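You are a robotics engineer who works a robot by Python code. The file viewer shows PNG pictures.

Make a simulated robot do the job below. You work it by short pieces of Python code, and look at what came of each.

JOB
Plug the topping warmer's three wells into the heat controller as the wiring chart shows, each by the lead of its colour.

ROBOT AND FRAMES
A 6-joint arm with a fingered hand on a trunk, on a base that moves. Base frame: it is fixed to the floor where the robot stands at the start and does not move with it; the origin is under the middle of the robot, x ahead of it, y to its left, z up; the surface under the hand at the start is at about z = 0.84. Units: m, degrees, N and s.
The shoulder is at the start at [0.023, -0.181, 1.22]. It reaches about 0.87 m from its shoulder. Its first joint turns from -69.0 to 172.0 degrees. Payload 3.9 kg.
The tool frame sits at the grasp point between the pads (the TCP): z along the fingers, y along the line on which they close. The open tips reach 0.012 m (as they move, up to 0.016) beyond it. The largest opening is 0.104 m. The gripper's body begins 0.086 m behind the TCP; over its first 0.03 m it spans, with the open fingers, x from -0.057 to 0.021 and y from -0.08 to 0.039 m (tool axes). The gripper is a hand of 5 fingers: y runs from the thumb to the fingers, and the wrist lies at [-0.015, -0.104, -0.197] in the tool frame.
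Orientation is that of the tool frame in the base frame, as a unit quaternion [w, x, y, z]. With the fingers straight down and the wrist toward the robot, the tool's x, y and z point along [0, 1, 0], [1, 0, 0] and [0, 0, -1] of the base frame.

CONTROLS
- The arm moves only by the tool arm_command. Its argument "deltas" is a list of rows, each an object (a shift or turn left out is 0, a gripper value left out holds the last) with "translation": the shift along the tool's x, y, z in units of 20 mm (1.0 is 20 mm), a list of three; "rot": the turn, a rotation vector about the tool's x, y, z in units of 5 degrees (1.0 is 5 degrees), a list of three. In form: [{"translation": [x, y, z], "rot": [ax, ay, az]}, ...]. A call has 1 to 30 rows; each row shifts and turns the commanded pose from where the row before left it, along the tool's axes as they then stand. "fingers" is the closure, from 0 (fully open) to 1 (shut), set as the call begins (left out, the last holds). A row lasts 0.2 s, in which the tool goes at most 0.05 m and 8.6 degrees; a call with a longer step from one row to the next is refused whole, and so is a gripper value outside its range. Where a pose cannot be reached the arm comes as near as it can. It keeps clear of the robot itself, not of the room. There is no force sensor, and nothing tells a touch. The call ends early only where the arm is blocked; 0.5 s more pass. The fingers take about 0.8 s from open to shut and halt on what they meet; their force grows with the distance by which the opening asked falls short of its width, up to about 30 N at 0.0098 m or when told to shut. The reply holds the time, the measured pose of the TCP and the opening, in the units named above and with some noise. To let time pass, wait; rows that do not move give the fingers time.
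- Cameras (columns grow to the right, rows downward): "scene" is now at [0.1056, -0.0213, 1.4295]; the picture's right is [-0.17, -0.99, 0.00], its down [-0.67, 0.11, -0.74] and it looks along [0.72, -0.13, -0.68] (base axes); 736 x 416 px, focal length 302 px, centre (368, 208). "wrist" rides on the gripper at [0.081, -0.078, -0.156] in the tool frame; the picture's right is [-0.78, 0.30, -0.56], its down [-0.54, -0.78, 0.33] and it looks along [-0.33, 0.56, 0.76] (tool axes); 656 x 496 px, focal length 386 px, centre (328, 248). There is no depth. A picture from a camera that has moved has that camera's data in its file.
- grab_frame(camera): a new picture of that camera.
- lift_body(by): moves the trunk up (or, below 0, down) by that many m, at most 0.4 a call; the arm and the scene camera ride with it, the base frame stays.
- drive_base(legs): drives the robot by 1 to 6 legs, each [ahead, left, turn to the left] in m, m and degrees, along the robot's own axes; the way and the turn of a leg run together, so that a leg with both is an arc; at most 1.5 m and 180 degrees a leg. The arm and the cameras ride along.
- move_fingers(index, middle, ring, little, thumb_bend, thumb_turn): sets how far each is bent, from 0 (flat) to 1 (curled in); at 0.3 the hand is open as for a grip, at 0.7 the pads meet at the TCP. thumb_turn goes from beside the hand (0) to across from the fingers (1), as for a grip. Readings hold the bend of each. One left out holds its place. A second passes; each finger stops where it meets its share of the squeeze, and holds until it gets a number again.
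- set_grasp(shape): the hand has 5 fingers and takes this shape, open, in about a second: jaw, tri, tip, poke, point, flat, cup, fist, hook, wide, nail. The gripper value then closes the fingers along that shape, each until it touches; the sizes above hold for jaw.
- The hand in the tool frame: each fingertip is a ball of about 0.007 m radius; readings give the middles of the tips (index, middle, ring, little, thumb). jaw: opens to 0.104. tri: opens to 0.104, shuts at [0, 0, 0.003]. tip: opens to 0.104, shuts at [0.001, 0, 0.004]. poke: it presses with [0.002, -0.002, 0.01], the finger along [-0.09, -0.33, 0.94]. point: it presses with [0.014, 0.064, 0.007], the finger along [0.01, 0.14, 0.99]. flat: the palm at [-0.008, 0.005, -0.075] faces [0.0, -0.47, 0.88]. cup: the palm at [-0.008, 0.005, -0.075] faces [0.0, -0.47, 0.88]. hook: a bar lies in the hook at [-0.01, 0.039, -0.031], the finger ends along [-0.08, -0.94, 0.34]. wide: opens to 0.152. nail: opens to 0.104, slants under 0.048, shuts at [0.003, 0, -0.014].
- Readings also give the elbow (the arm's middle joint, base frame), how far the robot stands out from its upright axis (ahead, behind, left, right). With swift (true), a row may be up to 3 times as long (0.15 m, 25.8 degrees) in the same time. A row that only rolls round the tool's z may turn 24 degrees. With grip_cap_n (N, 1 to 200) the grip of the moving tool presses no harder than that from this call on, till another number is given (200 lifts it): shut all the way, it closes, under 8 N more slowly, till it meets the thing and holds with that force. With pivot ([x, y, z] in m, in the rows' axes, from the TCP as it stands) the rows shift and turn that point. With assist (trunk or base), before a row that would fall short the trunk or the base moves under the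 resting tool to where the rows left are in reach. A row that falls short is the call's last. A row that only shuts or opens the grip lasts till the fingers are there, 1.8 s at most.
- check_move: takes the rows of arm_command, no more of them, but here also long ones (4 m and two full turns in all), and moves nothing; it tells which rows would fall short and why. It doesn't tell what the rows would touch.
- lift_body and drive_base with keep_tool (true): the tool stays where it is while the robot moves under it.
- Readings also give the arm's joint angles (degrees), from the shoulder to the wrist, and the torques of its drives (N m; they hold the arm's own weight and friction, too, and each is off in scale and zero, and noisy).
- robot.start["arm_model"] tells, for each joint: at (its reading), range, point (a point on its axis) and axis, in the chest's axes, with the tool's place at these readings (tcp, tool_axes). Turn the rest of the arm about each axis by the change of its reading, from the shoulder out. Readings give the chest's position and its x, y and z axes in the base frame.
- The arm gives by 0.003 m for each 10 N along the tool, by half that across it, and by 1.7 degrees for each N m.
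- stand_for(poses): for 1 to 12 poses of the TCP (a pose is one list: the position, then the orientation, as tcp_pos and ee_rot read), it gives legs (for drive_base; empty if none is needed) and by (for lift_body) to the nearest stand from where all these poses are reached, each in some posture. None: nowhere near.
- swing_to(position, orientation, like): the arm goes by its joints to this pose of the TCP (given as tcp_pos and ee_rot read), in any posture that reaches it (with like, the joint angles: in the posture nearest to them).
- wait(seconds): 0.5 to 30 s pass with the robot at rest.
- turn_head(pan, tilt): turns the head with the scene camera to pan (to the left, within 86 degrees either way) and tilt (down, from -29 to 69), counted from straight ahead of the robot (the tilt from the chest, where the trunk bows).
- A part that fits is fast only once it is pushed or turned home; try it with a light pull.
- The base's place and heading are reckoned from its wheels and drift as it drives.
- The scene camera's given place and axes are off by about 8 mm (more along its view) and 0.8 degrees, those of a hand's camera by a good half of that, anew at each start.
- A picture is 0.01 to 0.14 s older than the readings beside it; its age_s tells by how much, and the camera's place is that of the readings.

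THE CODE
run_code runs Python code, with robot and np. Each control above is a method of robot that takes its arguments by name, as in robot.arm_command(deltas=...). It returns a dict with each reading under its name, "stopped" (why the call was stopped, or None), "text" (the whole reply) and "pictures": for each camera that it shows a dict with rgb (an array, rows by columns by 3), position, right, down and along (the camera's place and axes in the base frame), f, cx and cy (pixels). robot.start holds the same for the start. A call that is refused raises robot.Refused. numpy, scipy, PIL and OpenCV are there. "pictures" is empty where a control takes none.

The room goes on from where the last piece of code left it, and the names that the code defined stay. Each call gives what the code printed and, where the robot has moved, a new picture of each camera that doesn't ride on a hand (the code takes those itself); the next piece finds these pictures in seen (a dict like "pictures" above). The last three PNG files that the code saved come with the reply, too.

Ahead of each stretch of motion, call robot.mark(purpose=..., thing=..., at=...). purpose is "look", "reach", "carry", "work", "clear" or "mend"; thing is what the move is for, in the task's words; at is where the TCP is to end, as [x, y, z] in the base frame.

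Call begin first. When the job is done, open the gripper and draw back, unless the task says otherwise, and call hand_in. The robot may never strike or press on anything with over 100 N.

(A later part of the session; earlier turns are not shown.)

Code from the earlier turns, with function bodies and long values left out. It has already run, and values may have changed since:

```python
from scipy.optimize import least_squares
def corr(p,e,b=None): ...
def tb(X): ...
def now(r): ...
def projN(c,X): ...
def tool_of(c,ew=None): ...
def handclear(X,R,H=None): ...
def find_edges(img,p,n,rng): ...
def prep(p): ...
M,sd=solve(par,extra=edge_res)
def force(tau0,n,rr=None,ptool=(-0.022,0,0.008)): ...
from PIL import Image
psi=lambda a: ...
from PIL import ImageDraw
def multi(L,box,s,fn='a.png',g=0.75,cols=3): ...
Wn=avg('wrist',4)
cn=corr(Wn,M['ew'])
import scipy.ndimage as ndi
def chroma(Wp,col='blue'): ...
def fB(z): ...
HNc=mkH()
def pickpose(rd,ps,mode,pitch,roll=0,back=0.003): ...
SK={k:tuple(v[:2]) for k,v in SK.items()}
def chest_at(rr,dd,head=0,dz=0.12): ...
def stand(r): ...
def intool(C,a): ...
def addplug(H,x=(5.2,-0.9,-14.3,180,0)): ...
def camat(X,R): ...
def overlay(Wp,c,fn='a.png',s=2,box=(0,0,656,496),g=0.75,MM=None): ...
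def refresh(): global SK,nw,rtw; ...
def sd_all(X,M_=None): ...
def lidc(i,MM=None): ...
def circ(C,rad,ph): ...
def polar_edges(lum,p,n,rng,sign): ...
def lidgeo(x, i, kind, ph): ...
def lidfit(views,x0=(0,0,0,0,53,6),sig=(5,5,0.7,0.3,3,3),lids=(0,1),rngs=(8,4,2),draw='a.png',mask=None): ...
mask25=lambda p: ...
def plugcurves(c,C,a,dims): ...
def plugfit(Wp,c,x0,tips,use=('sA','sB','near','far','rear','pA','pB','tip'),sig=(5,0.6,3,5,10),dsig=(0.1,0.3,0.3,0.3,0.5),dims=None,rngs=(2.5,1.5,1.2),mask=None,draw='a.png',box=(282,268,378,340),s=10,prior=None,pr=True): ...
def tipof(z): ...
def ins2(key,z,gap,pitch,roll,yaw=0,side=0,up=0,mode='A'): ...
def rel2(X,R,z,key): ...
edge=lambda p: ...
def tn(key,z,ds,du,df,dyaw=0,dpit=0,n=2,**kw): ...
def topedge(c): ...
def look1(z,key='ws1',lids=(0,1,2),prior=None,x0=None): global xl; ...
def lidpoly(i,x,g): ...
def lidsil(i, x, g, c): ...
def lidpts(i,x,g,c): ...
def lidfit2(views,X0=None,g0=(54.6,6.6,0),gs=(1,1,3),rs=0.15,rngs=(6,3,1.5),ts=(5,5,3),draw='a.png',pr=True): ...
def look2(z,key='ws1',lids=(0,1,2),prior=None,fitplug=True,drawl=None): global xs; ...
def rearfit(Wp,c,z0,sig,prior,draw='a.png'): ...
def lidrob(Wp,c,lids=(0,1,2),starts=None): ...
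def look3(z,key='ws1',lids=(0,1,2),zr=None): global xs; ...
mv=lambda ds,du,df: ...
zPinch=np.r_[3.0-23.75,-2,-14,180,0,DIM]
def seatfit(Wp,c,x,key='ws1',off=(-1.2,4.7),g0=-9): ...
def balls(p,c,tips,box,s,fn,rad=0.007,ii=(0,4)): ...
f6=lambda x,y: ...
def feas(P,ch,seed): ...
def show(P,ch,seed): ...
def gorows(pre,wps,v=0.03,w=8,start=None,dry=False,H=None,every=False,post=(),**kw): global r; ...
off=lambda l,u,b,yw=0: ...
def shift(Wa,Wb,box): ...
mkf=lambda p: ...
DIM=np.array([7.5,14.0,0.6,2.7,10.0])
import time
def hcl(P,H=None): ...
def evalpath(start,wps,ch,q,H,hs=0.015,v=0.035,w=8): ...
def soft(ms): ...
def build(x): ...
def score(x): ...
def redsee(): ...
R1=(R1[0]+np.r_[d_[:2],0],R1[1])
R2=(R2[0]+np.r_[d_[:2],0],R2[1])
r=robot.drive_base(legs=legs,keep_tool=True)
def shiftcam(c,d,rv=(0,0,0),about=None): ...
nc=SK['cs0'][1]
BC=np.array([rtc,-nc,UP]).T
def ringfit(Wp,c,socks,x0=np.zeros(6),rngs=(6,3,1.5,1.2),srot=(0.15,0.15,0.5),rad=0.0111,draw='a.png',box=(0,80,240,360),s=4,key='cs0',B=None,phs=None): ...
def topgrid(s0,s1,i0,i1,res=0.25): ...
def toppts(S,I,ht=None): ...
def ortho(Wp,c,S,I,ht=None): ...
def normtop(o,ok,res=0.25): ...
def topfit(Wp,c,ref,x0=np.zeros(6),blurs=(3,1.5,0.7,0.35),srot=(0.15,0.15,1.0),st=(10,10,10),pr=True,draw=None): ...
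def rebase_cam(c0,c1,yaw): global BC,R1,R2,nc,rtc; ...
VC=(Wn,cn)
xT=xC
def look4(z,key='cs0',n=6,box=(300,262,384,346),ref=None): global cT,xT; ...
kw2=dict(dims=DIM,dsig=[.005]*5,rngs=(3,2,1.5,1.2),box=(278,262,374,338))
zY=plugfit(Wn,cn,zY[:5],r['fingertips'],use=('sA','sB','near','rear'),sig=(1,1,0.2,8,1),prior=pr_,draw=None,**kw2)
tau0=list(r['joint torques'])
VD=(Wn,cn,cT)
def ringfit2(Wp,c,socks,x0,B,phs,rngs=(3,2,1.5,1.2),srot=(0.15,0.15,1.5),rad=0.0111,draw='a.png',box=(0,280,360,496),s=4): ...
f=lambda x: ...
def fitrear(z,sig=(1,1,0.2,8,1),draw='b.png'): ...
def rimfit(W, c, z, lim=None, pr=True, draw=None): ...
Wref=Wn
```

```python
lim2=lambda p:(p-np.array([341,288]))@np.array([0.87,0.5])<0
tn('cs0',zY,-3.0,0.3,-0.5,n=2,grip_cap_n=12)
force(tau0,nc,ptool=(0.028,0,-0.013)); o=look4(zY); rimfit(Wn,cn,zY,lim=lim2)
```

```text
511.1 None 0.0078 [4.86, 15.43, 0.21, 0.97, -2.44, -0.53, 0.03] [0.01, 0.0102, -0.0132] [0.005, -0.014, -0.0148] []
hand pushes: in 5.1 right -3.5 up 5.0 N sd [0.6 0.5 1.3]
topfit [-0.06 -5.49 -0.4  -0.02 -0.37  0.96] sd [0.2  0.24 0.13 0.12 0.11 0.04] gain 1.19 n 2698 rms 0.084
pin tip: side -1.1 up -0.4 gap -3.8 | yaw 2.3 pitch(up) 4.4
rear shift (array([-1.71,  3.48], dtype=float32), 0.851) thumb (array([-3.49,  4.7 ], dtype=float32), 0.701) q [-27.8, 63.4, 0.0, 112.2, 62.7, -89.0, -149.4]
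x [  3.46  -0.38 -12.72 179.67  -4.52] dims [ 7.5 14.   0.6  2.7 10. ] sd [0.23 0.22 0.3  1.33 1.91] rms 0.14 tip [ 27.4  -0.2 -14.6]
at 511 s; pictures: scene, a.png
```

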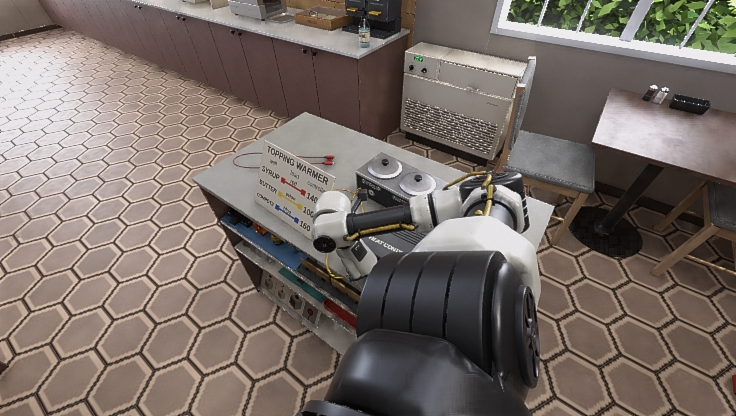

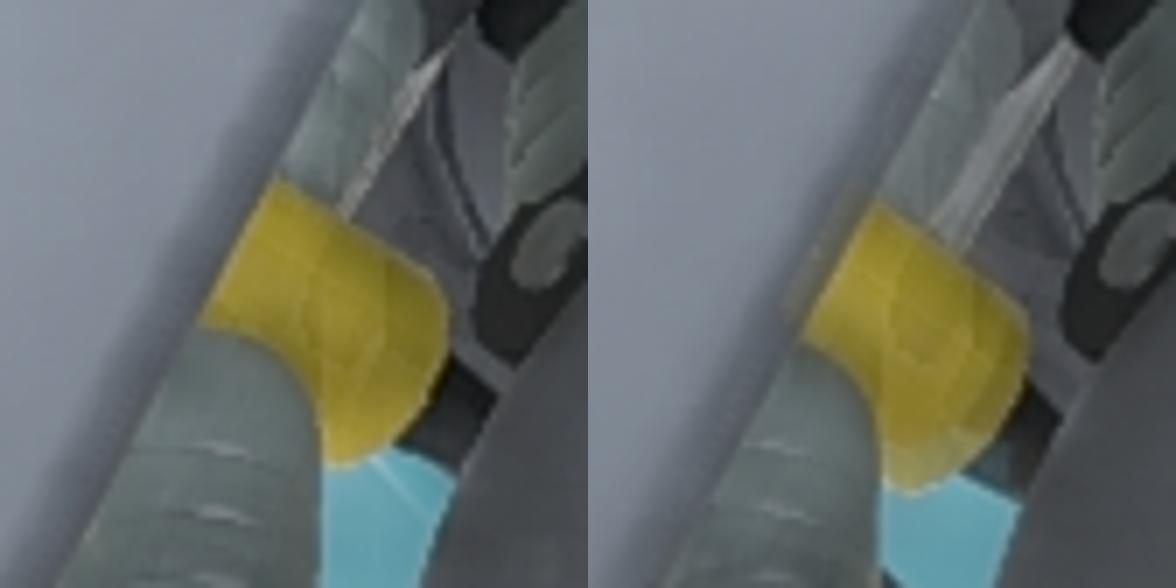

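```python
xT=xT*0; o=look4(zY); rimfit(Wn,cn,zY,lim=lim2,draw='b.png')
r=robot.wait(seconds=0.5); print(r['fingertips'],r['opening']); force(tau0,nc,ptool=(0.028,0,-0.013)); o=look4(zY); rimfit(Wn,cn,zY,lim=lim2,draw='b.png')
```

```text
topfit [ 0.65 -5.88 -0.14  0.09 -0.11  0.94] sd [0.17 0.25 0.12 0.12 0.1  0.04] gain 1.03 n 2698 rms 0.050
pin tip: side -1.3 up -0.3 gap -3.9 | yaw 2.3 pitch(up) 4.6
rear shift (array([-1.74,  3.44], dtype=float32), 0.931) thumb (array([-3.27,  5.81], dtype=float32), 0.654) q [-27.8, 63.4, 0.0, 112.2, 62.7, -89.0, -149.4]
x [  3.46  -0.4  -12.71 179.76  -4.43] dims [ 7.5 14.   0.6  2.7 10. ] sd [0.23 0.22 0.3  1.31 1.87] rms 0.16 tip [ 27.4  -0.3 -14.6]
[[0.0036, 0.0103, -0.014], [-0.009, -0.0018, -0.059], [-0.0251, -0.0039, -0.0644], [-0.0385, -0.0044, -0.0696], [0.005, -0.014, -0.0148]] 0.0088
hand pushes: in 2.1 right 1.3 up 2.4 N sd [0.6 0.5 1.3]
topfit [-0.63 -4.6   1.14  0.19 -0.08  0.99] sd [0.17 0.28 0.12 0.13 0.1  0.04] gain 1.02 n 2698 rms 0.050
pin tip: side -1.6 up 0.1 gap -3.3 | yaw 2.5 pitch(up) 4.6
rear shift (array([-2.31,  2.65], dtype=float32), 0.891) thumb (array([-4.45,  0.18], dtype=float32), 0.66) q [-27.5, 63.5, 0.0, 112.1, 62.6, -89.4, -149.8]
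x [  3.86  -0.06 -12.73 178.8   -3.68] dims [ 7.5 14.   0.6  2.7 10. ] sd [0.22 0.21 0.29 1.26 1.74] rms 0.20 tip [ 27.8   0.4 -14.3]
at 512 s; pictures: scene, a.png, b.png
```

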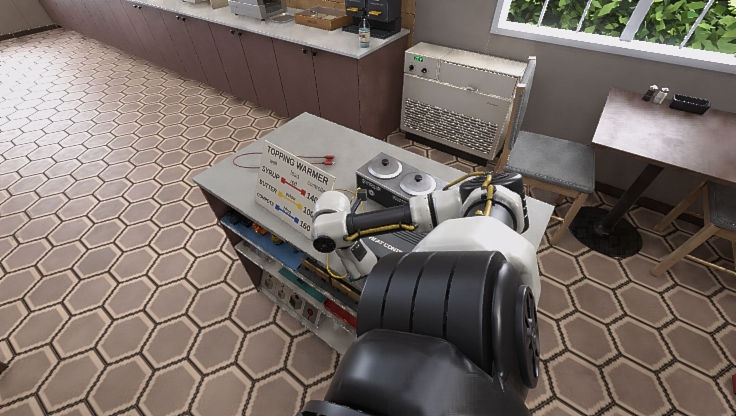

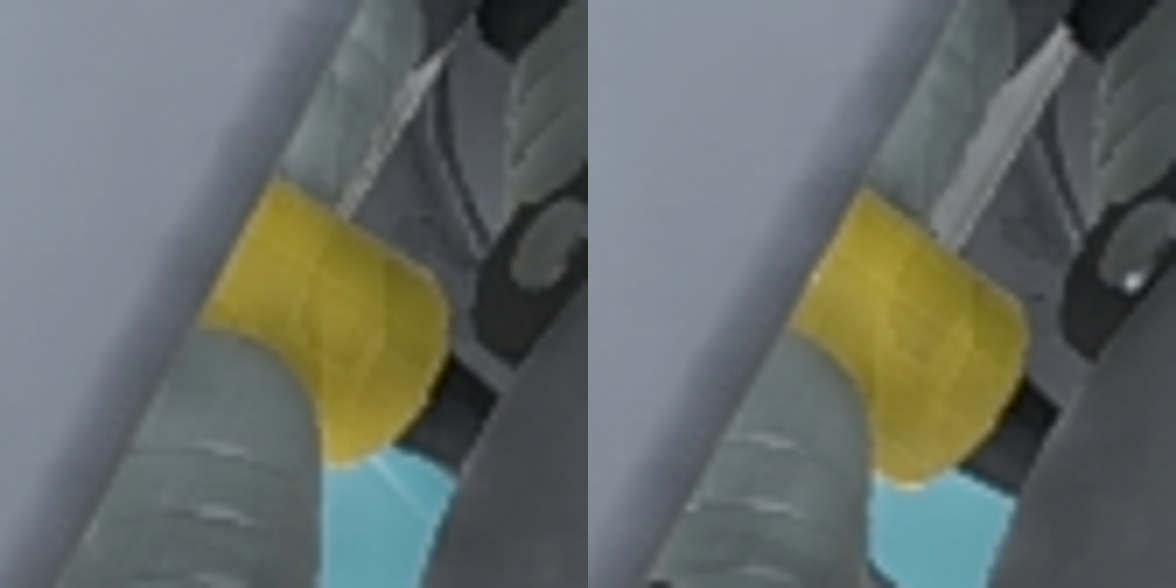

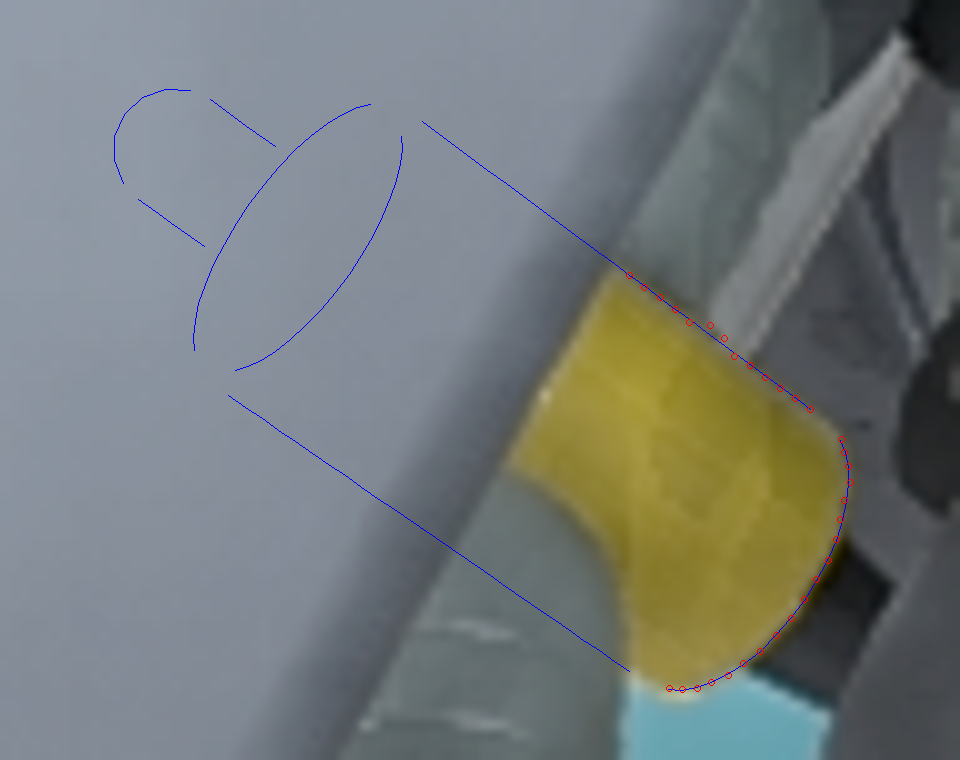

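```python
Wref=Wn
tn('cs0',zY,1.0,0,4.5,n=3)
force(tau0,nc,ptool=(0.028,0,-0.013)); o=look4(zY); lim3=lambda p:(p-np.array([346,291]))@np.array([0.87,0.5])<0; rimfit(Wn,cn,zY,lim=lim3,draw='b.png')
```

```text
512.6 None 0.0089 [1.79, 14.04, 0.18, 0.14, -1.78, -1.2, 0.2] [0.0036, 0.0103, -0.014] [0.0041, -0.0145, -0.0149] []
hand pushes: in 5.7 right 0.8 up 2.6 N sd [0.6 0.5 1.3]
topfit [-0.1  -3.31 -0.16  0.17 -0.11  0.97] sd [0.18 0.28 0.12 0.13 0.1  0.04] gain 1.02 n 2705 rms 0.047
pin tip: side -1.1 up 1.1 gap -4.5 | yaw 2.5 pitch(up) 4.5
rear shift (array([ 2.49, -0.74], dtype=float32), 0.946) thumb (array([1.87, 1.38], dtype=float32), 0.897) q [-28.3, 64.7, 0.0, 112.1, 63.5, -88.1, -149.7]
x [  2.98  -0.08 -12.7  180.61  -1.31] dims [ 7.5 14.   0.6  2.7 10. ] sd [0.22 0.26 0.3  1.34 1.8 ] rms 0.15 tip [ 27.   -0.3 -13.2]
at 513 s; pictures: scene, a.png, b.png
```

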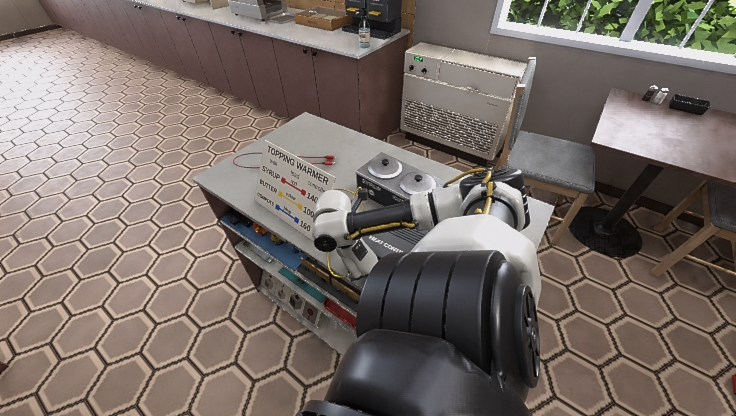

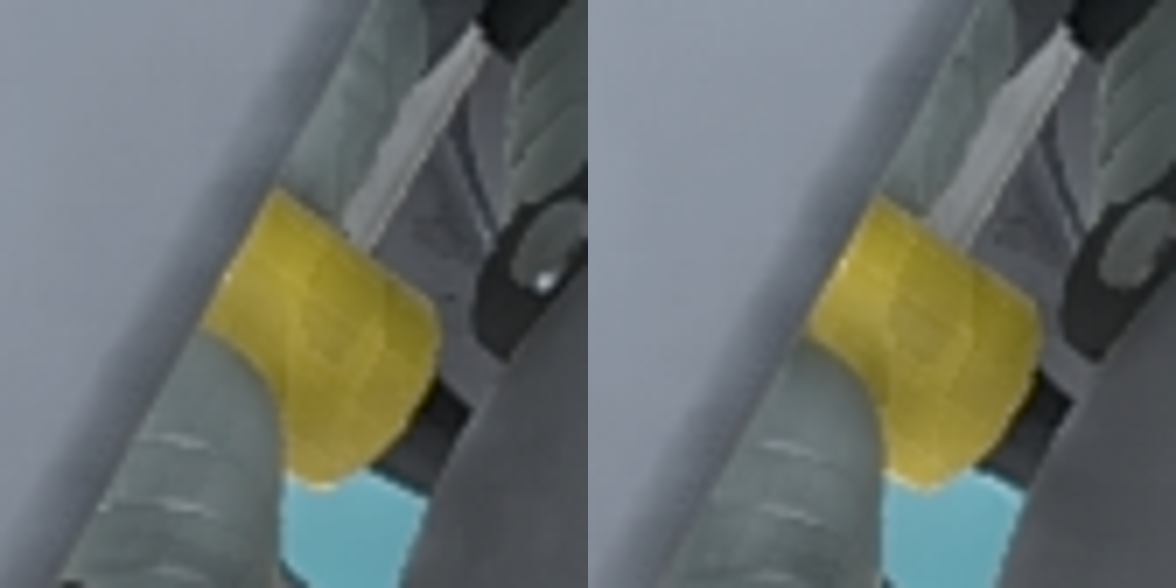

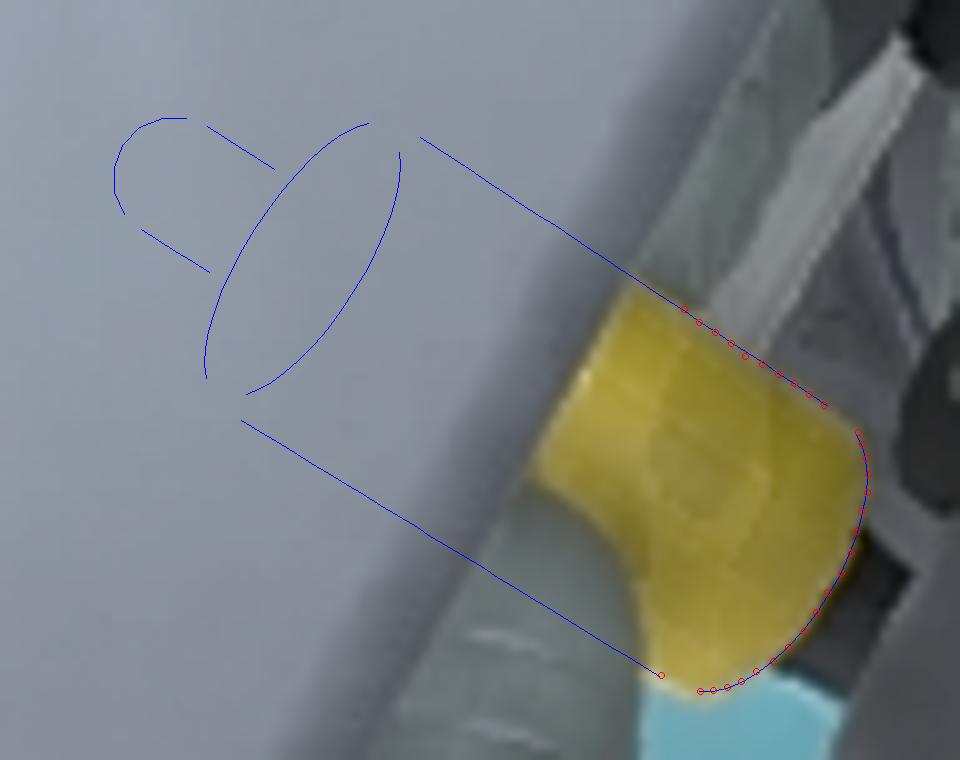

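```python
Wref=Wn
tn('cs0',zY,0.3,-1.0,5.0,n=3)
force(tau0,nc,ptool=(0.028,0,-0.013)); o=look4(zY)
```

```text
513.6 None 0.0091 [1.92, 14.79, 0.13, -0.31, -2.37, -1.23, 0.2] [0.0036, 0.0103, -0.014] [0.0041, -0.0145, -0.0149] []
hand pushes: in 7.6 right -0.4 up 3.4 N sd [0.6 0.5 1.4]
topfit [-0.6  -6.02  1.39  0.05 -0.1   1.14] sd [0.17 0.23 0.1  0.11 0.09 0.04] gain 1.03 n 2741 rms 0.051
pin tip: side -1.2 up -0.3 gap -8.6 | yaw 2.5 pitch(up) 4.4
rear shift (array([0.47, 3.86], dtype=float32), 0.82) thumb (array([1.96, 0.6 ], dtype=float32), 0.511) q [-28.5, 65.1, 0.0, 111.2, 63.9, -87.4, -150.4]
at 514 s; pictures: scene, a.png
```

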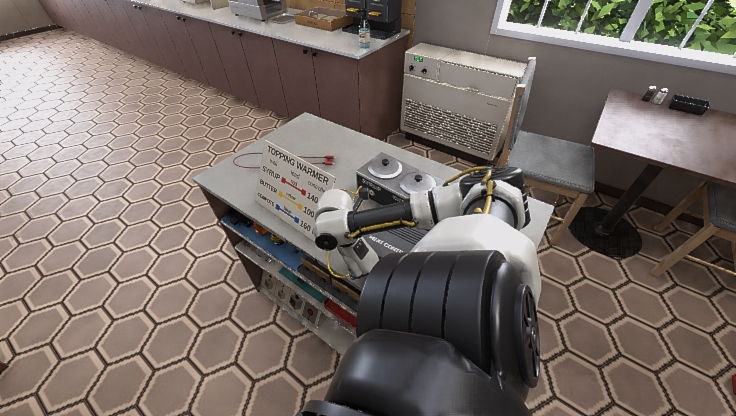

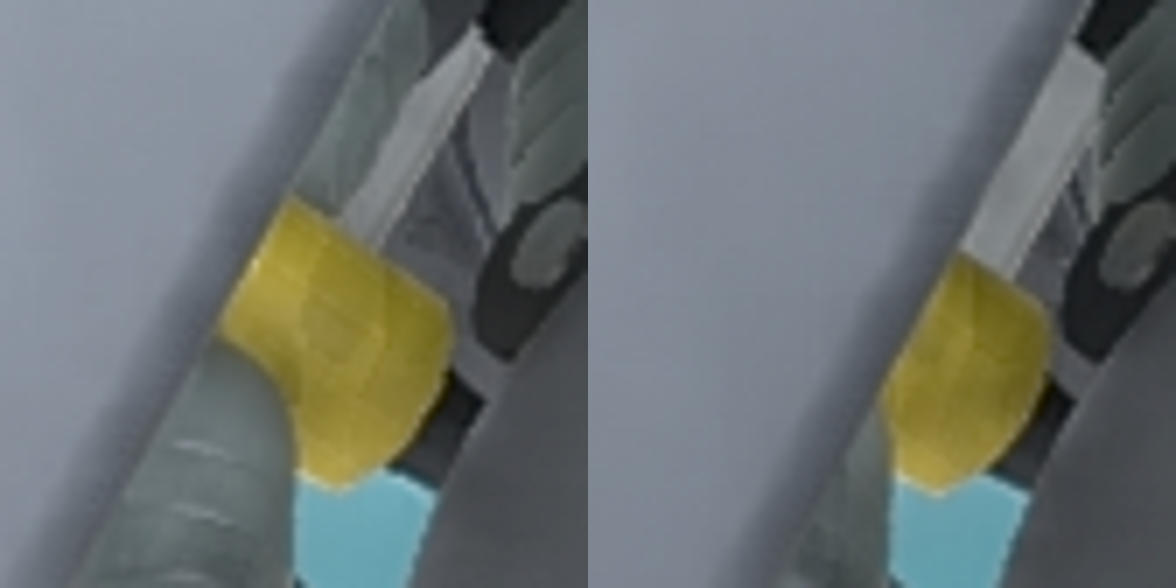

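```python
print(handclear(*tool_of(cT),HNc))
def rearpos(W,c,cT_,key='cs0',B=None,z=None,draw='b.png',yaw=0,box=(330,280,380,335)):
    # plug's rear rim on the socket's axis: fit the depth of the front face and the side offset
    B=BC if B is None else B; S,n=SK[key]; X,R=tool_of(cT_); im=prep(W); x=np.array([0.,0.])
    cur=lambda x:plugcurves(cT_,S+n*(0.014+x[0]/1000)+B[:,0]*x[1]/1000,-n,DIM)['rear'][2:-2]
    best=max(((g,s_) for g in np.arange(-2,9,0.25) for s_ in np.arange(-4,4,0.25)),key=lambda x:edgescore(W,projN(cT_,cur(x))))
    x=np.array(best,float)
    for rg in (1.5,1.2):
        p=projN(cT_,cur(x)); t=np.gradient(p,axis=0); t/=np.linalg.norm(t,axis=1)[:,None]; n_=np.c_[-t[:,1],t[:,0]]; q,st=find_edges(im,p,n_,rg); ok=st>4
        x=least_squares(lambda x:((projN(cT_,cur(x))-q)*n_).sum(1)[ok]/0.4,x+1e-3,loss='soft_l1').x
    print('plug face stands off %.2f mm, rear side %.1f (n %d)'%(*x,ok.sum()))
    if draw:
        s=16; I=Image.fromarray((255*(W['rgb']/255.)**0.7).astype(np.uint8)).crop(box).resize(((box[2]-box[0])*s,(box[3]-box[1])*s),Image.BICUBIC); d=ImageDraw.Draw(I); d.line([tuple(v) for v in (projN(cT_,cur(x))-np.array(box[:2]))*s],fill='blue'); I.save(draw)
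    return x
COL='yellow'
def edgescore(W,p):
    ch=_chc.get((id(W),COL))
    if ch is None: ch=_chc[(id(W),COL)]=chroma(W,COL)
    t=np.gradient(p,axis=0); t/=np.linalg.norm(t,axis=1)[:,None]; n_=np.c_[-t[:,1],t[:,0]]
    f=lambda q:ndi.map_coordinates(ch,(q-0.5).T[::-1],order=1); return abs(np.sum(f(p+n_)-f(p-n_)))
_chc={}
rearpos(VD[0],VD[1],VD[2],draw=None); rearpos(Wn,cn,cT)
```

```text
{'camera': ('ctrl', 90), 'flange': ('ctrl', 57), 'index': ('ctrl', 4), 'little': ('ctrl', 50), 'middle': ('ctrl', 21), 'palm': ('ctrl', 3), 'ring': ('ctrl', 38), 'thumb': ('ctrl', 2)}
plug face stands off 9.54 mm, rear side 0.9 (n 14)
plug face stands off 2.09 mm, rear side -0.1 (n 15)
at 514 s; pictures: b.png
```

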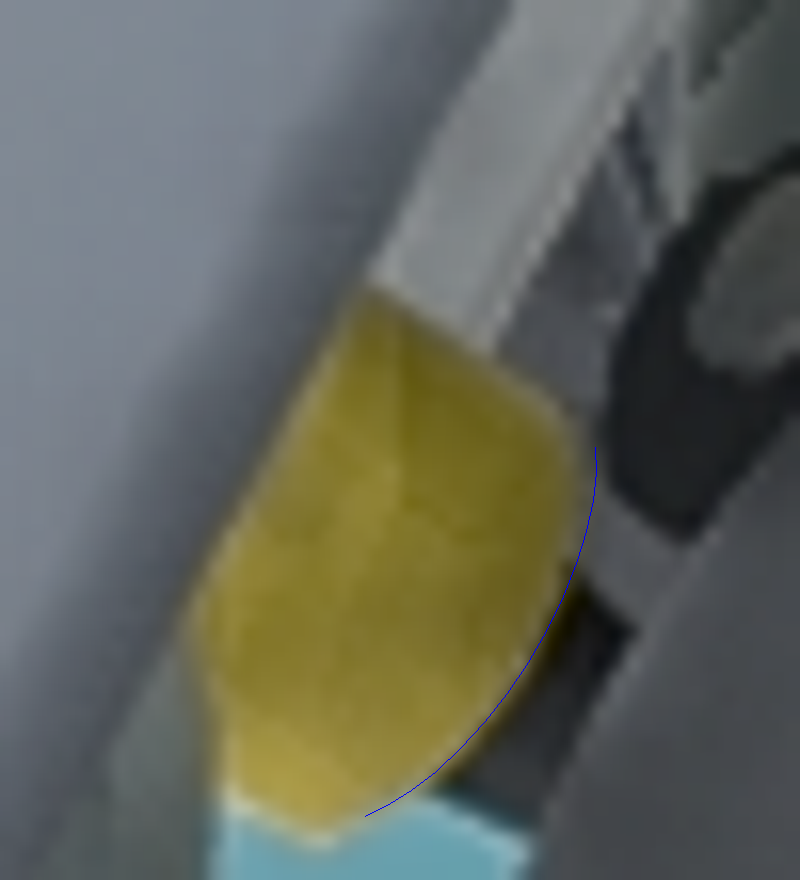

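```python
Wref=Wn
tn('cs0',zPinch,0.3,-0.3,5.0,dpit=2.0,n=3)
force(tau0,nc,ptool=(0.028,0,-0.013)); o=look4(zY); print(handclear(*tool_of(cT),HNc)); rearpos(Wn,cn,cT)
```

```text
514.8 None 0.0092 [0.62, 14.98, 0.25, -0.94, -2.43, -2.06, 0.26] [0.0036, 0.0103, -0.014] [0.0028, -0.0141, -0.0158] []
hand pushes: in 9.2 right 2.4 up 4.8 N sd [0.7 0.5 1.3]
topfit [-0.84 -8.    0.18  0.04 -0.16  1.72] sd [0.18 0.23 0.11 0.11 0.1  0.03] gain 1.04 n 2753 rms 0.053
pin tip: side -0.5 up 0.0 gap -11.2 | yaw 3.0 pitch(up) 6.8
rear shift (array([0.85, 1.2 ], dtype=float32), 0.823) thumb (array([0.12, 2.7 ], dtype=float32), 0.948) q [-27.7, 63.3, 0.0, 111.2, 60.6, -89.6, -149.9]
{'camera': ('ctrl', 92), 'flange': ('ctrl', 57), 'index': ('ctrl', 2), 'little': ('ctrl', 48), 'middle': ('ctrl', 19), 'palm': ('ctrl', 2), 'ring': ('ctrl', 35), 'thumb': ('ctrl', 2)}
plug face stands off -0.44 mm, rear side 0.2 (n 15)
at 515 s; pictures: scene, a.png, b.png
```

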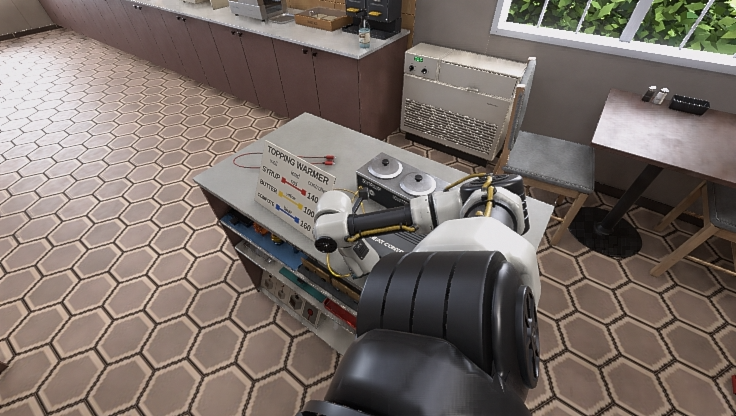

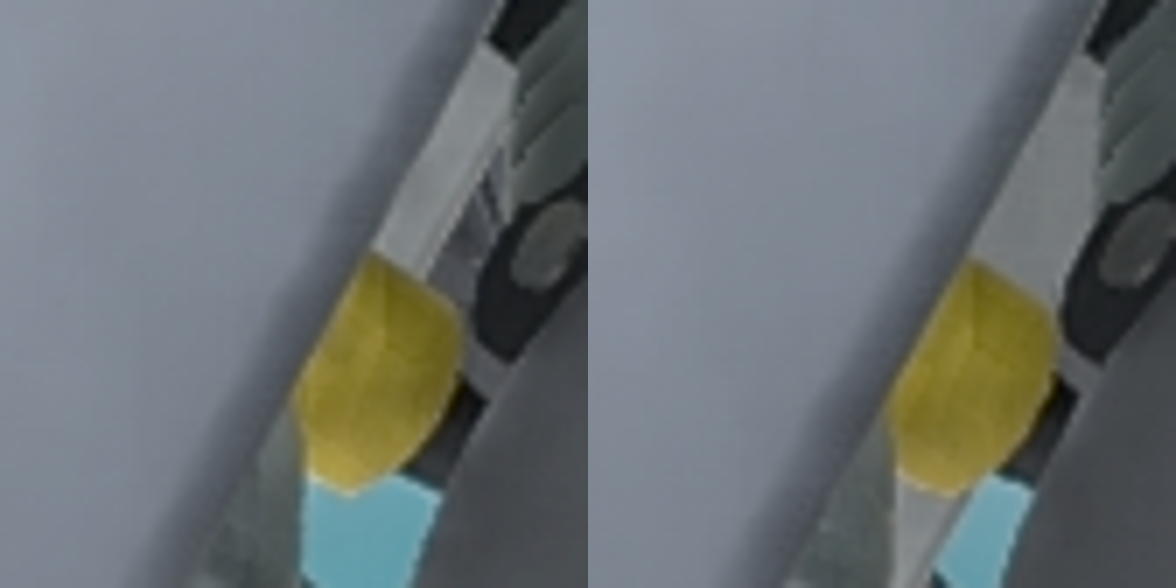

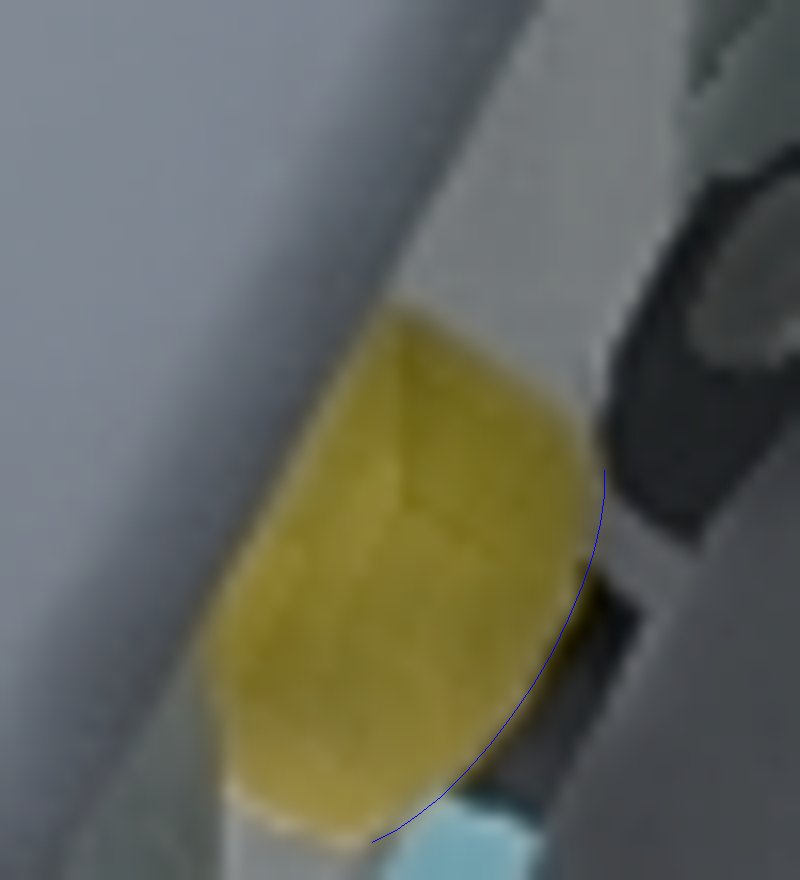

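```python
VE=(Wn,cn,cT); Wref=Wn
robot.mark(purpose='work',thing='light pull on the yellow plug in the 100 F socket',at=[float(v) for v in now(r)[0]+nc*0.004])
tn('cs0',zPinch,-0.3,0.5,-11.0,n=4)
force(tau0,nc,ptool=(0.028,0,-0.013)); o=look4(zY); rearpos(Wn,cn,cT)
overlay(Wn,cn,'c.png',2)
```

```text
515.8 None 0.009 [2.32, 9.66, 0.23, 3.76, 0.59, -0.18, -0.02] [0.0036, 0.0103, -0.014] [0.0049, -0.0135, -0.0153] []
hand pushes: in -5.7 right 2.4 up 0.8 N sd [0.7 0.5 1.3]
topfit [ 0.43 -7.03 -0.17  0.03 -0.18  1.67] sd [0.19 0.22 0.12 0.11 0.1  0.04] gain 1.03 n 2737 rms 0.051
pin tip: side -0.4 up 0.6 gap -8.5 | yaw 3.0 pitch(up) 6.8
rear shift (array([-3.91, -3.3 ], dtype=float32), 0.813) thumb (array([ -3.42, -12.06], dtype=float32), 0.894) q [-26.8, 61.8, 0.0, 112.1, 59.3, -91.7, -149.3]
plug face stands off -0.15 mm, rear side -0.3 (n 15)
at 516 s; pictures: scene, a.png, b.png, c.png
```

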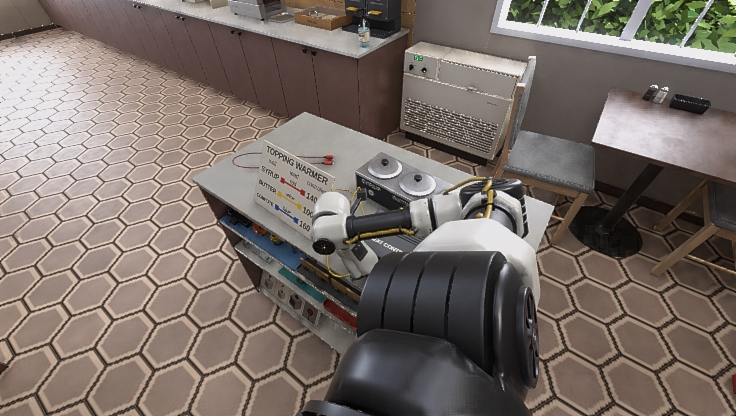

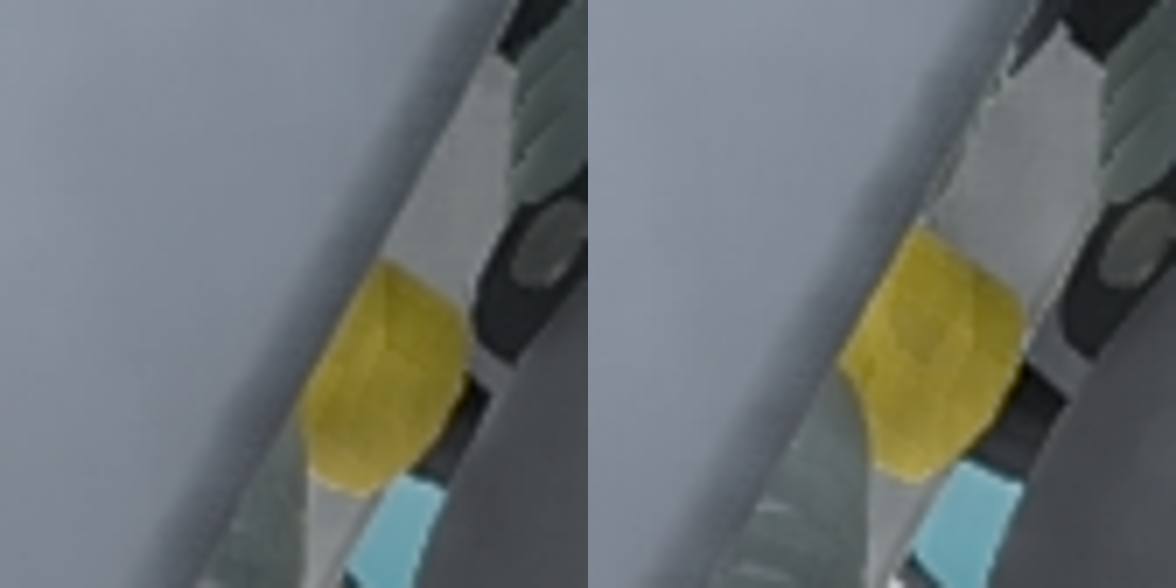

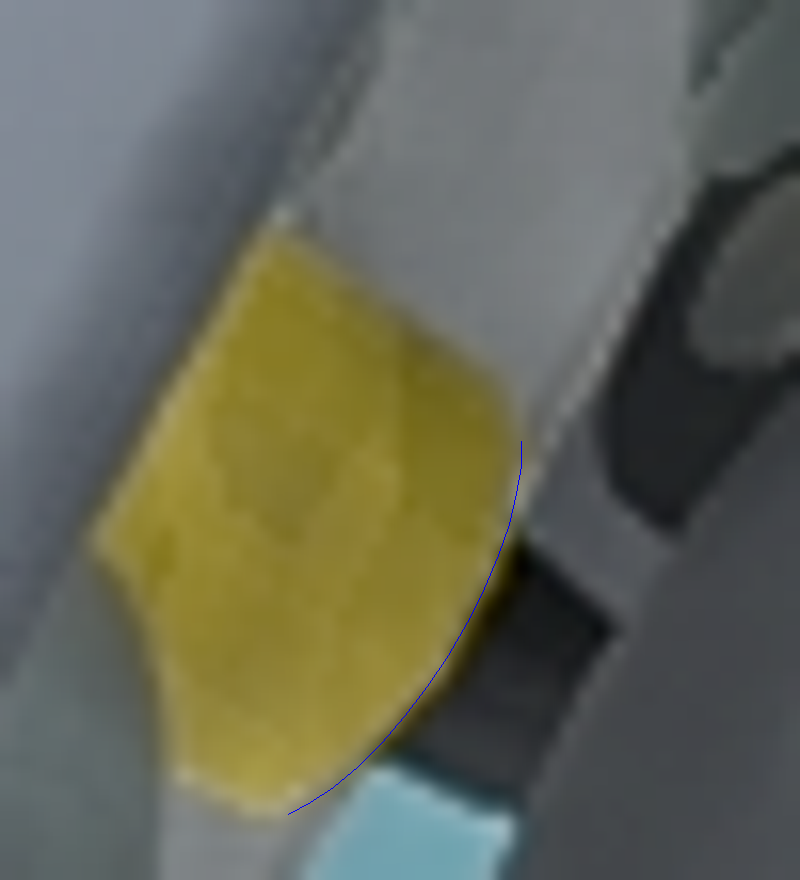

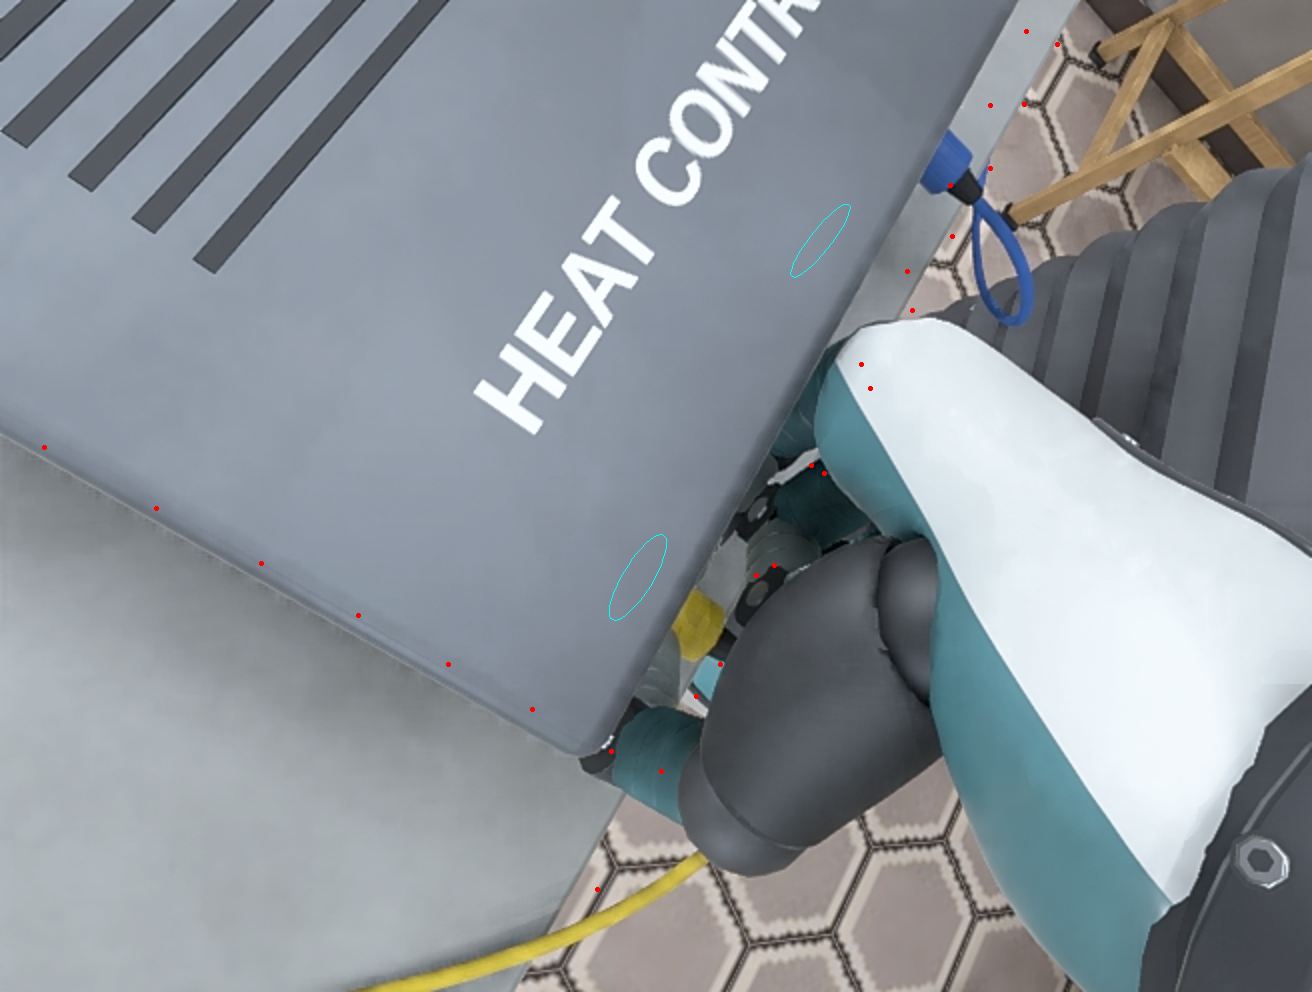

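```python
VF=(Wn,cn,cT)
zN=np.r_[4.0,0.2,-12.6,181,3,DIM]
print(tb(R1[0]),psi(R1[1]),tb(R2[0]),psi(R2[1]))
Pp=pickpose(tb(R1[0]),psi(R1[1]),'A',5,-4)
Pw=[ins2('ws0',zN,-0.011,4,ro) for ro in (-22,-10)]
print([handclear(*P,HNc) for P in Pw])
seeds=[[20,50,0,70,50,-70,-140],[20,50,0,70,50,-70,140],[40,50,0,90,20,-50,120],[20,50,0,70,-40,60,-100],[20,50,0,70,-40,60,60],[0,60,0,90,-110,70,0],[0,60,0,90,-110,70,120]]
def best(P,ch):
    out={}
    for sd in seeds:
        f=feas(P,ch,sd)
        if f is not None and f[0]>0: out[(np.sign(f[1][5]),np.sign(f[1][6]))]=f
    return out
t0=time.time(); TAB={}
for rr_ in np.arange(-0.7,0.61,0.1):
    for hd in (-20,10,40,60,75,90,105,120):
        ch_=chest_at(rr_,-0.315,hd); a=best(Pp,ch_); b=best(Pw[0],ch_); b2=best(Pw[1],ch_); TAB[(round(rr_,2),hd)]=(a,b,b2)
        fm=lambda o:[(round(float(v[0]),1),v[1].tolist()) for v in o.values()]
        if a or b or b2: print(round(rr_,2),hd,'PICK',fm(a),'WS0',fm(b),fm(b2))
print(time.time()-t0)
```

```text
[-0.1959  0.3441] 56.97258728847894 [-0.2165  0.3757] 56.761985036136785
[{'camera': ('lids', 61), 'flange': ('warmer', 60), 'index': ('warmer', 5), 'little': ('warmer', 49), 'middle': ('warmer', 20), 'palm': ('warmer', 5), 'ring': ('warmer', 37), 'thumb': ('warmer', 2)}, {'camera': ('lids', 67), 'flange': ('warmer', 56), 'index': ('warmer', 5), 'little': ('warmer', 49), 'middle': ('warmer', 20), 'palm': ('warmer', 9), 'ring': ('warmer', 37), 'thumb': ('warmer', 0)}]
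-0.5 40 PICK [] WS0 [(0.8, [-33, 72, 0, 49, 83, -51, 98])] [(0.7, [-40, 73, 0, 59, 65, -52, 118]), (0.7, [-28, 73, 0, 32, -103, 52, -94])]
-0.5 75 PICK [(0.8, [-31, 63, 0, 33, 87, -82, 162])] WS0 [] []
-0.4 10 PICK [] WS0 [(0.7, [37, 29, 0, 43, 8, -80, 88])] []
-0.4 75 PICK [(0.0, [-24, 65, 0, 22, -96, 86, -27])] WS0 [] []
-0.3 40 PICK [] WS0 [] [(0.2, [-31, 68, 0, 91, 47, -78, 145]), (0.5, [-26, 75, 0, 70, -122, 71, -54])]
-0.3 75 PICK [(0.6, [-9, 64, 0, 28, -109, 92, -16])] WS0 [] []
-0.3 90 PICK [(0.7, [-48, 64, 0, 29, -69, 80, -19])] WS0 [] []
-0.2 40 PICK [] WS0 [(1.0, [-22, 61, 0, 97, 47, -82, 146]), (1.0, [-18, 70, 0, 77, -121, 74, -52])] [(1.8, [-8, 62, 0, 79, -140, 90, -51])]
-0.2 90 PICK [(0.3, [-37, 70, 0, 57, 102, -83, -165]), (0.5, [-27, 65, 0, 27, -87, 88, -11])] WS0 [] []
-0.2 105 PICK [(0.3, [-54, 59, 0, 25, -58, 81, -18])] WS0 [] []
-0.1 40 PICK [] WS0 [(1.9, [0, 54, 0, 82, -139, 92, -50])] [(0.1, [6, 47, 0, 82, -157, 105, -53])]
-0.1 90 PICK [(0.4, [-2, 59, 0, 43, 73, -100, -164])] WS0 [] []
-0.0 40 PICK [] WS0 [(0.1, [13, 38, 0, 82, -157, 103, -51])] []
-0.0 60 PICK [] WS0 [(0.5, [-28, 75, 0, 86, -114, 73, -23])] [(1.7, [-13, 63, 0, 84, -132, 96, -28])]
0.1 60 PICK [] WS0 [(1.9, [-1, 53, 0, 83, -137, 96, -29])] []
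0.1 75 PICK [] WS0 [] [(0.9, [-24, 71, 0, 82, -117, 88, -15])]
0.2 60 PICK [] WS0 [(0.2, [18, 37, 0, 74, -156, 105, -35])] []
0.2 75 PICK [] WS0 [(1.9, [-7, 61, 0, 79, -126, 90, -18])] [(0.4, [4, 52, 0, 73, -142, 107, -24])]
0.3 75 PICK [] WS0 [(0.2, [15, 31, 0, 78, 23, -109, 164]), (1.1, [17, 45, 0, 66, -147, 101, -26])] []
0.3 90 PICK [] WS0 [(1.1, [-16, 69, 0, 71, -112, 81, -11])] [(1.3, [0, 60, 0, 62, -130, 101, -18])]
0.4 75 PICK [] WS0 [(0.3, [39, 20, 0, 48, 7, -100, 157])] []
0.4 90 PICK [] WS0 [(1.9, [16, 52, 0, 53, -139, 95, -22])] [(0.1, [30, 46, 0, 39, -157, 104, -29])]
0.4 105 PICK [] WS0 [(0.5, [-28, 75, 0, 58, -94, 72, -12])] [(1.5, [-4, 65, 0, 46, -119, 94, -19])]
0.5 105 PICK [] WS0 [(0.8, [21, 58, 0, 30, -135, 87, -26])] []
0.5 120 PICK [] WS0 [(0.7, [-30, 73, 0, 36, -84, 72, -22])] []
20.73889970779419
at 516 s; pictures: none, as the robot has not moved
```

```python
P1=pickpose(tb(R1[0]),57,'A',5,-4); P2=pickpose((-0.228,0.393),57,'A',5,-4)
sN=[-10,60,0,45,80,-95,-160]; sF=[-10,60,0,40,-100,90,-20]
def scan(P,rs,hs,ds=(-0.312,),dzs=(0.12,),seeds=(sN,sF),top=6):
    for sd in seeds:
        for dz in dzs:
            L=[]
            for rr_ in rs:
                for hd in hs:
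                    for dd in ds:
                        f=feas(P,chest_at(rr_,dd,hd,dz),sd)
                        if f is not None: L.append((round(float(f[0]),2),round(rr_,3),dd,hd,f[1].tolist(),f[2]))
            L.sort(key=lambda x:-x[0]); print(' seed',sd[5],'dz',dz); [print('    ',l) for l in L[:top]]
t0=time.time()
for P in (P1,P2):
    print('pick'); scan(P,np.arange(-0.5,0.06,0.04),range(60,116,5),dzs=(0.12,0.04),top=4)
print(time.time()-t0)
```

```text
pick
 seed -95 dz 0.12
     (0.8, np.float64(-0.14), -0.312, 90, [-19, 65, 0, 53, 88, -92, -162], (0.103, 'chart', 'fore'))
     (0.75, np.float64(-0.1), -0.312, 95, [-19, 65, 0, 48, 90, -92, -162], (0.103, 'chart', 'fore'))
     (0.71, np.float64(-0.18), -0.312, 85, [-17, 64, 0, 56, 83, -94, -162], (0.098, 'chart', 'fore'))
     (0.64, np.float64(-0.1), -0.312, 90, [-4, 60, 0, 45, 75, -99, -163], (0.076, 'chart', 'elbow'))
 seed -95 dz 0.04
     (0.88, np.float64(-0.14), -0.312, 80, [-10, 71, 0, 69, 87, -103, -153], (0.066, 'chart', 'elbow'))
     (0.78, np.float64(0.02), -0.312, 100, [-9, 72, 0, 47, 94, -102, -156], (0.071, 'chart', 'elbow'))
     (0.65, np.float64(-0.1), -0.312, 85, [-13, 73, 0, 66, 92, -100, -152], (0.082, 'chart', 'elbow'))
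     (0.64, np.float64(-0.26), -0.312, 70, [-15, 74, 0, 73, 86, -101, -159], (0.072, 'chart', 'elbow'))
 seed 90 dz 0.12
     (0.94, np.float64(-0.26), -0.312, 90, [-43, 66, 0, 31, -73, 82, -14], (0.115, 'table', 'j7'))
     (0.91, np.float64(-0.3), -0.312, 85, [-39, 66, 0, 31, -79, 83, -16], (0.115, 'table', 'j7'))
     (0.91, np.float64(-0.3), -0.312, 90, [-50, 65, 0, 31, -68, 80, -19], (0.115, 'table', 'j7'))
     (0.89, np.float64(-0.26), -0.312, 85, [-31, 66, 0, 31, -86, 86, -13], (0.115, 'table', 'j7'))
 seed 90 dz 0.04
     (0.95, np.float64(-0.06), -0.312, 90, [-4, 71, 0, 32, -100, 103, 1], (0.064, 'chart', 'elbow'))
     (0.94, np.float64(-0.38), -0.312, 60, [-1, 70, 0, 44, -116, 103, -16], (0.05, 'chart', 'elbow'))
     (0.9, np.float64(-0.1), -0.312, 85, [-3, 70, 0, 37, -102, 104, 2], (0.062, 'chart', 'elbow'))
     (0.88, np.float64(-0.26), -0.312, 70, [-6, 71, 0, 46, -105, 103, -5], (0.06, 'chart', 'elbow'))
pick
 seed -95 dz 0.12
 seed -95 dz 0.04
     (-0.16, np.float64(-0.18), -0.312, 85, [0, 68, 0, 45, 77, -106, -169], (0.046, 'chart', 'elbow'))
     (-0.17, np.float64(-0.22), -0.312, 85, [-19, 75, 0, 51, 94, -97, -169], (0.092, 'chart', 'elbow'))
     (-0.17, np.float64(-0.18), -0.312, 90, [-22, 76, 0, 47, 98, -96, -169], (0.095, 'chart', 'elbow'))
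     (-0.29, np.float64(-0.14), -0.312, 90, [2, 68, 0, 39, 77, -106, -170], (0.047, 'chart', 'elbow'))
 seed 90 dz 0.12
 seed 90 dz 0.04
     (0.14, np.float64(-0.3), -0.312, 90, [-51, 73, 0, 23, -60, 89, -24], (0.1, 'chart', 'elbow'))
     (0.13, np.float64(-0.3), -0.312, 85, [-35, 75, 0, 23, -76, 92, -22], (0.093, 'chart', 'elbow'))
     (0.08, np.float64(-0.34), -0.312, 85, [-45, 74, 0, 23, -68, 90, -26], (0.097, 'chart', 'elbow'))
     (0.08, np.float64(-0.3), -0.312, 80, [-14, 73, 0, 23, -98, 98, -20], (0.078, 'chart', 'elbow'))
14.190523147583008
at 516 s; pictures: none, as the robot has not moved
```

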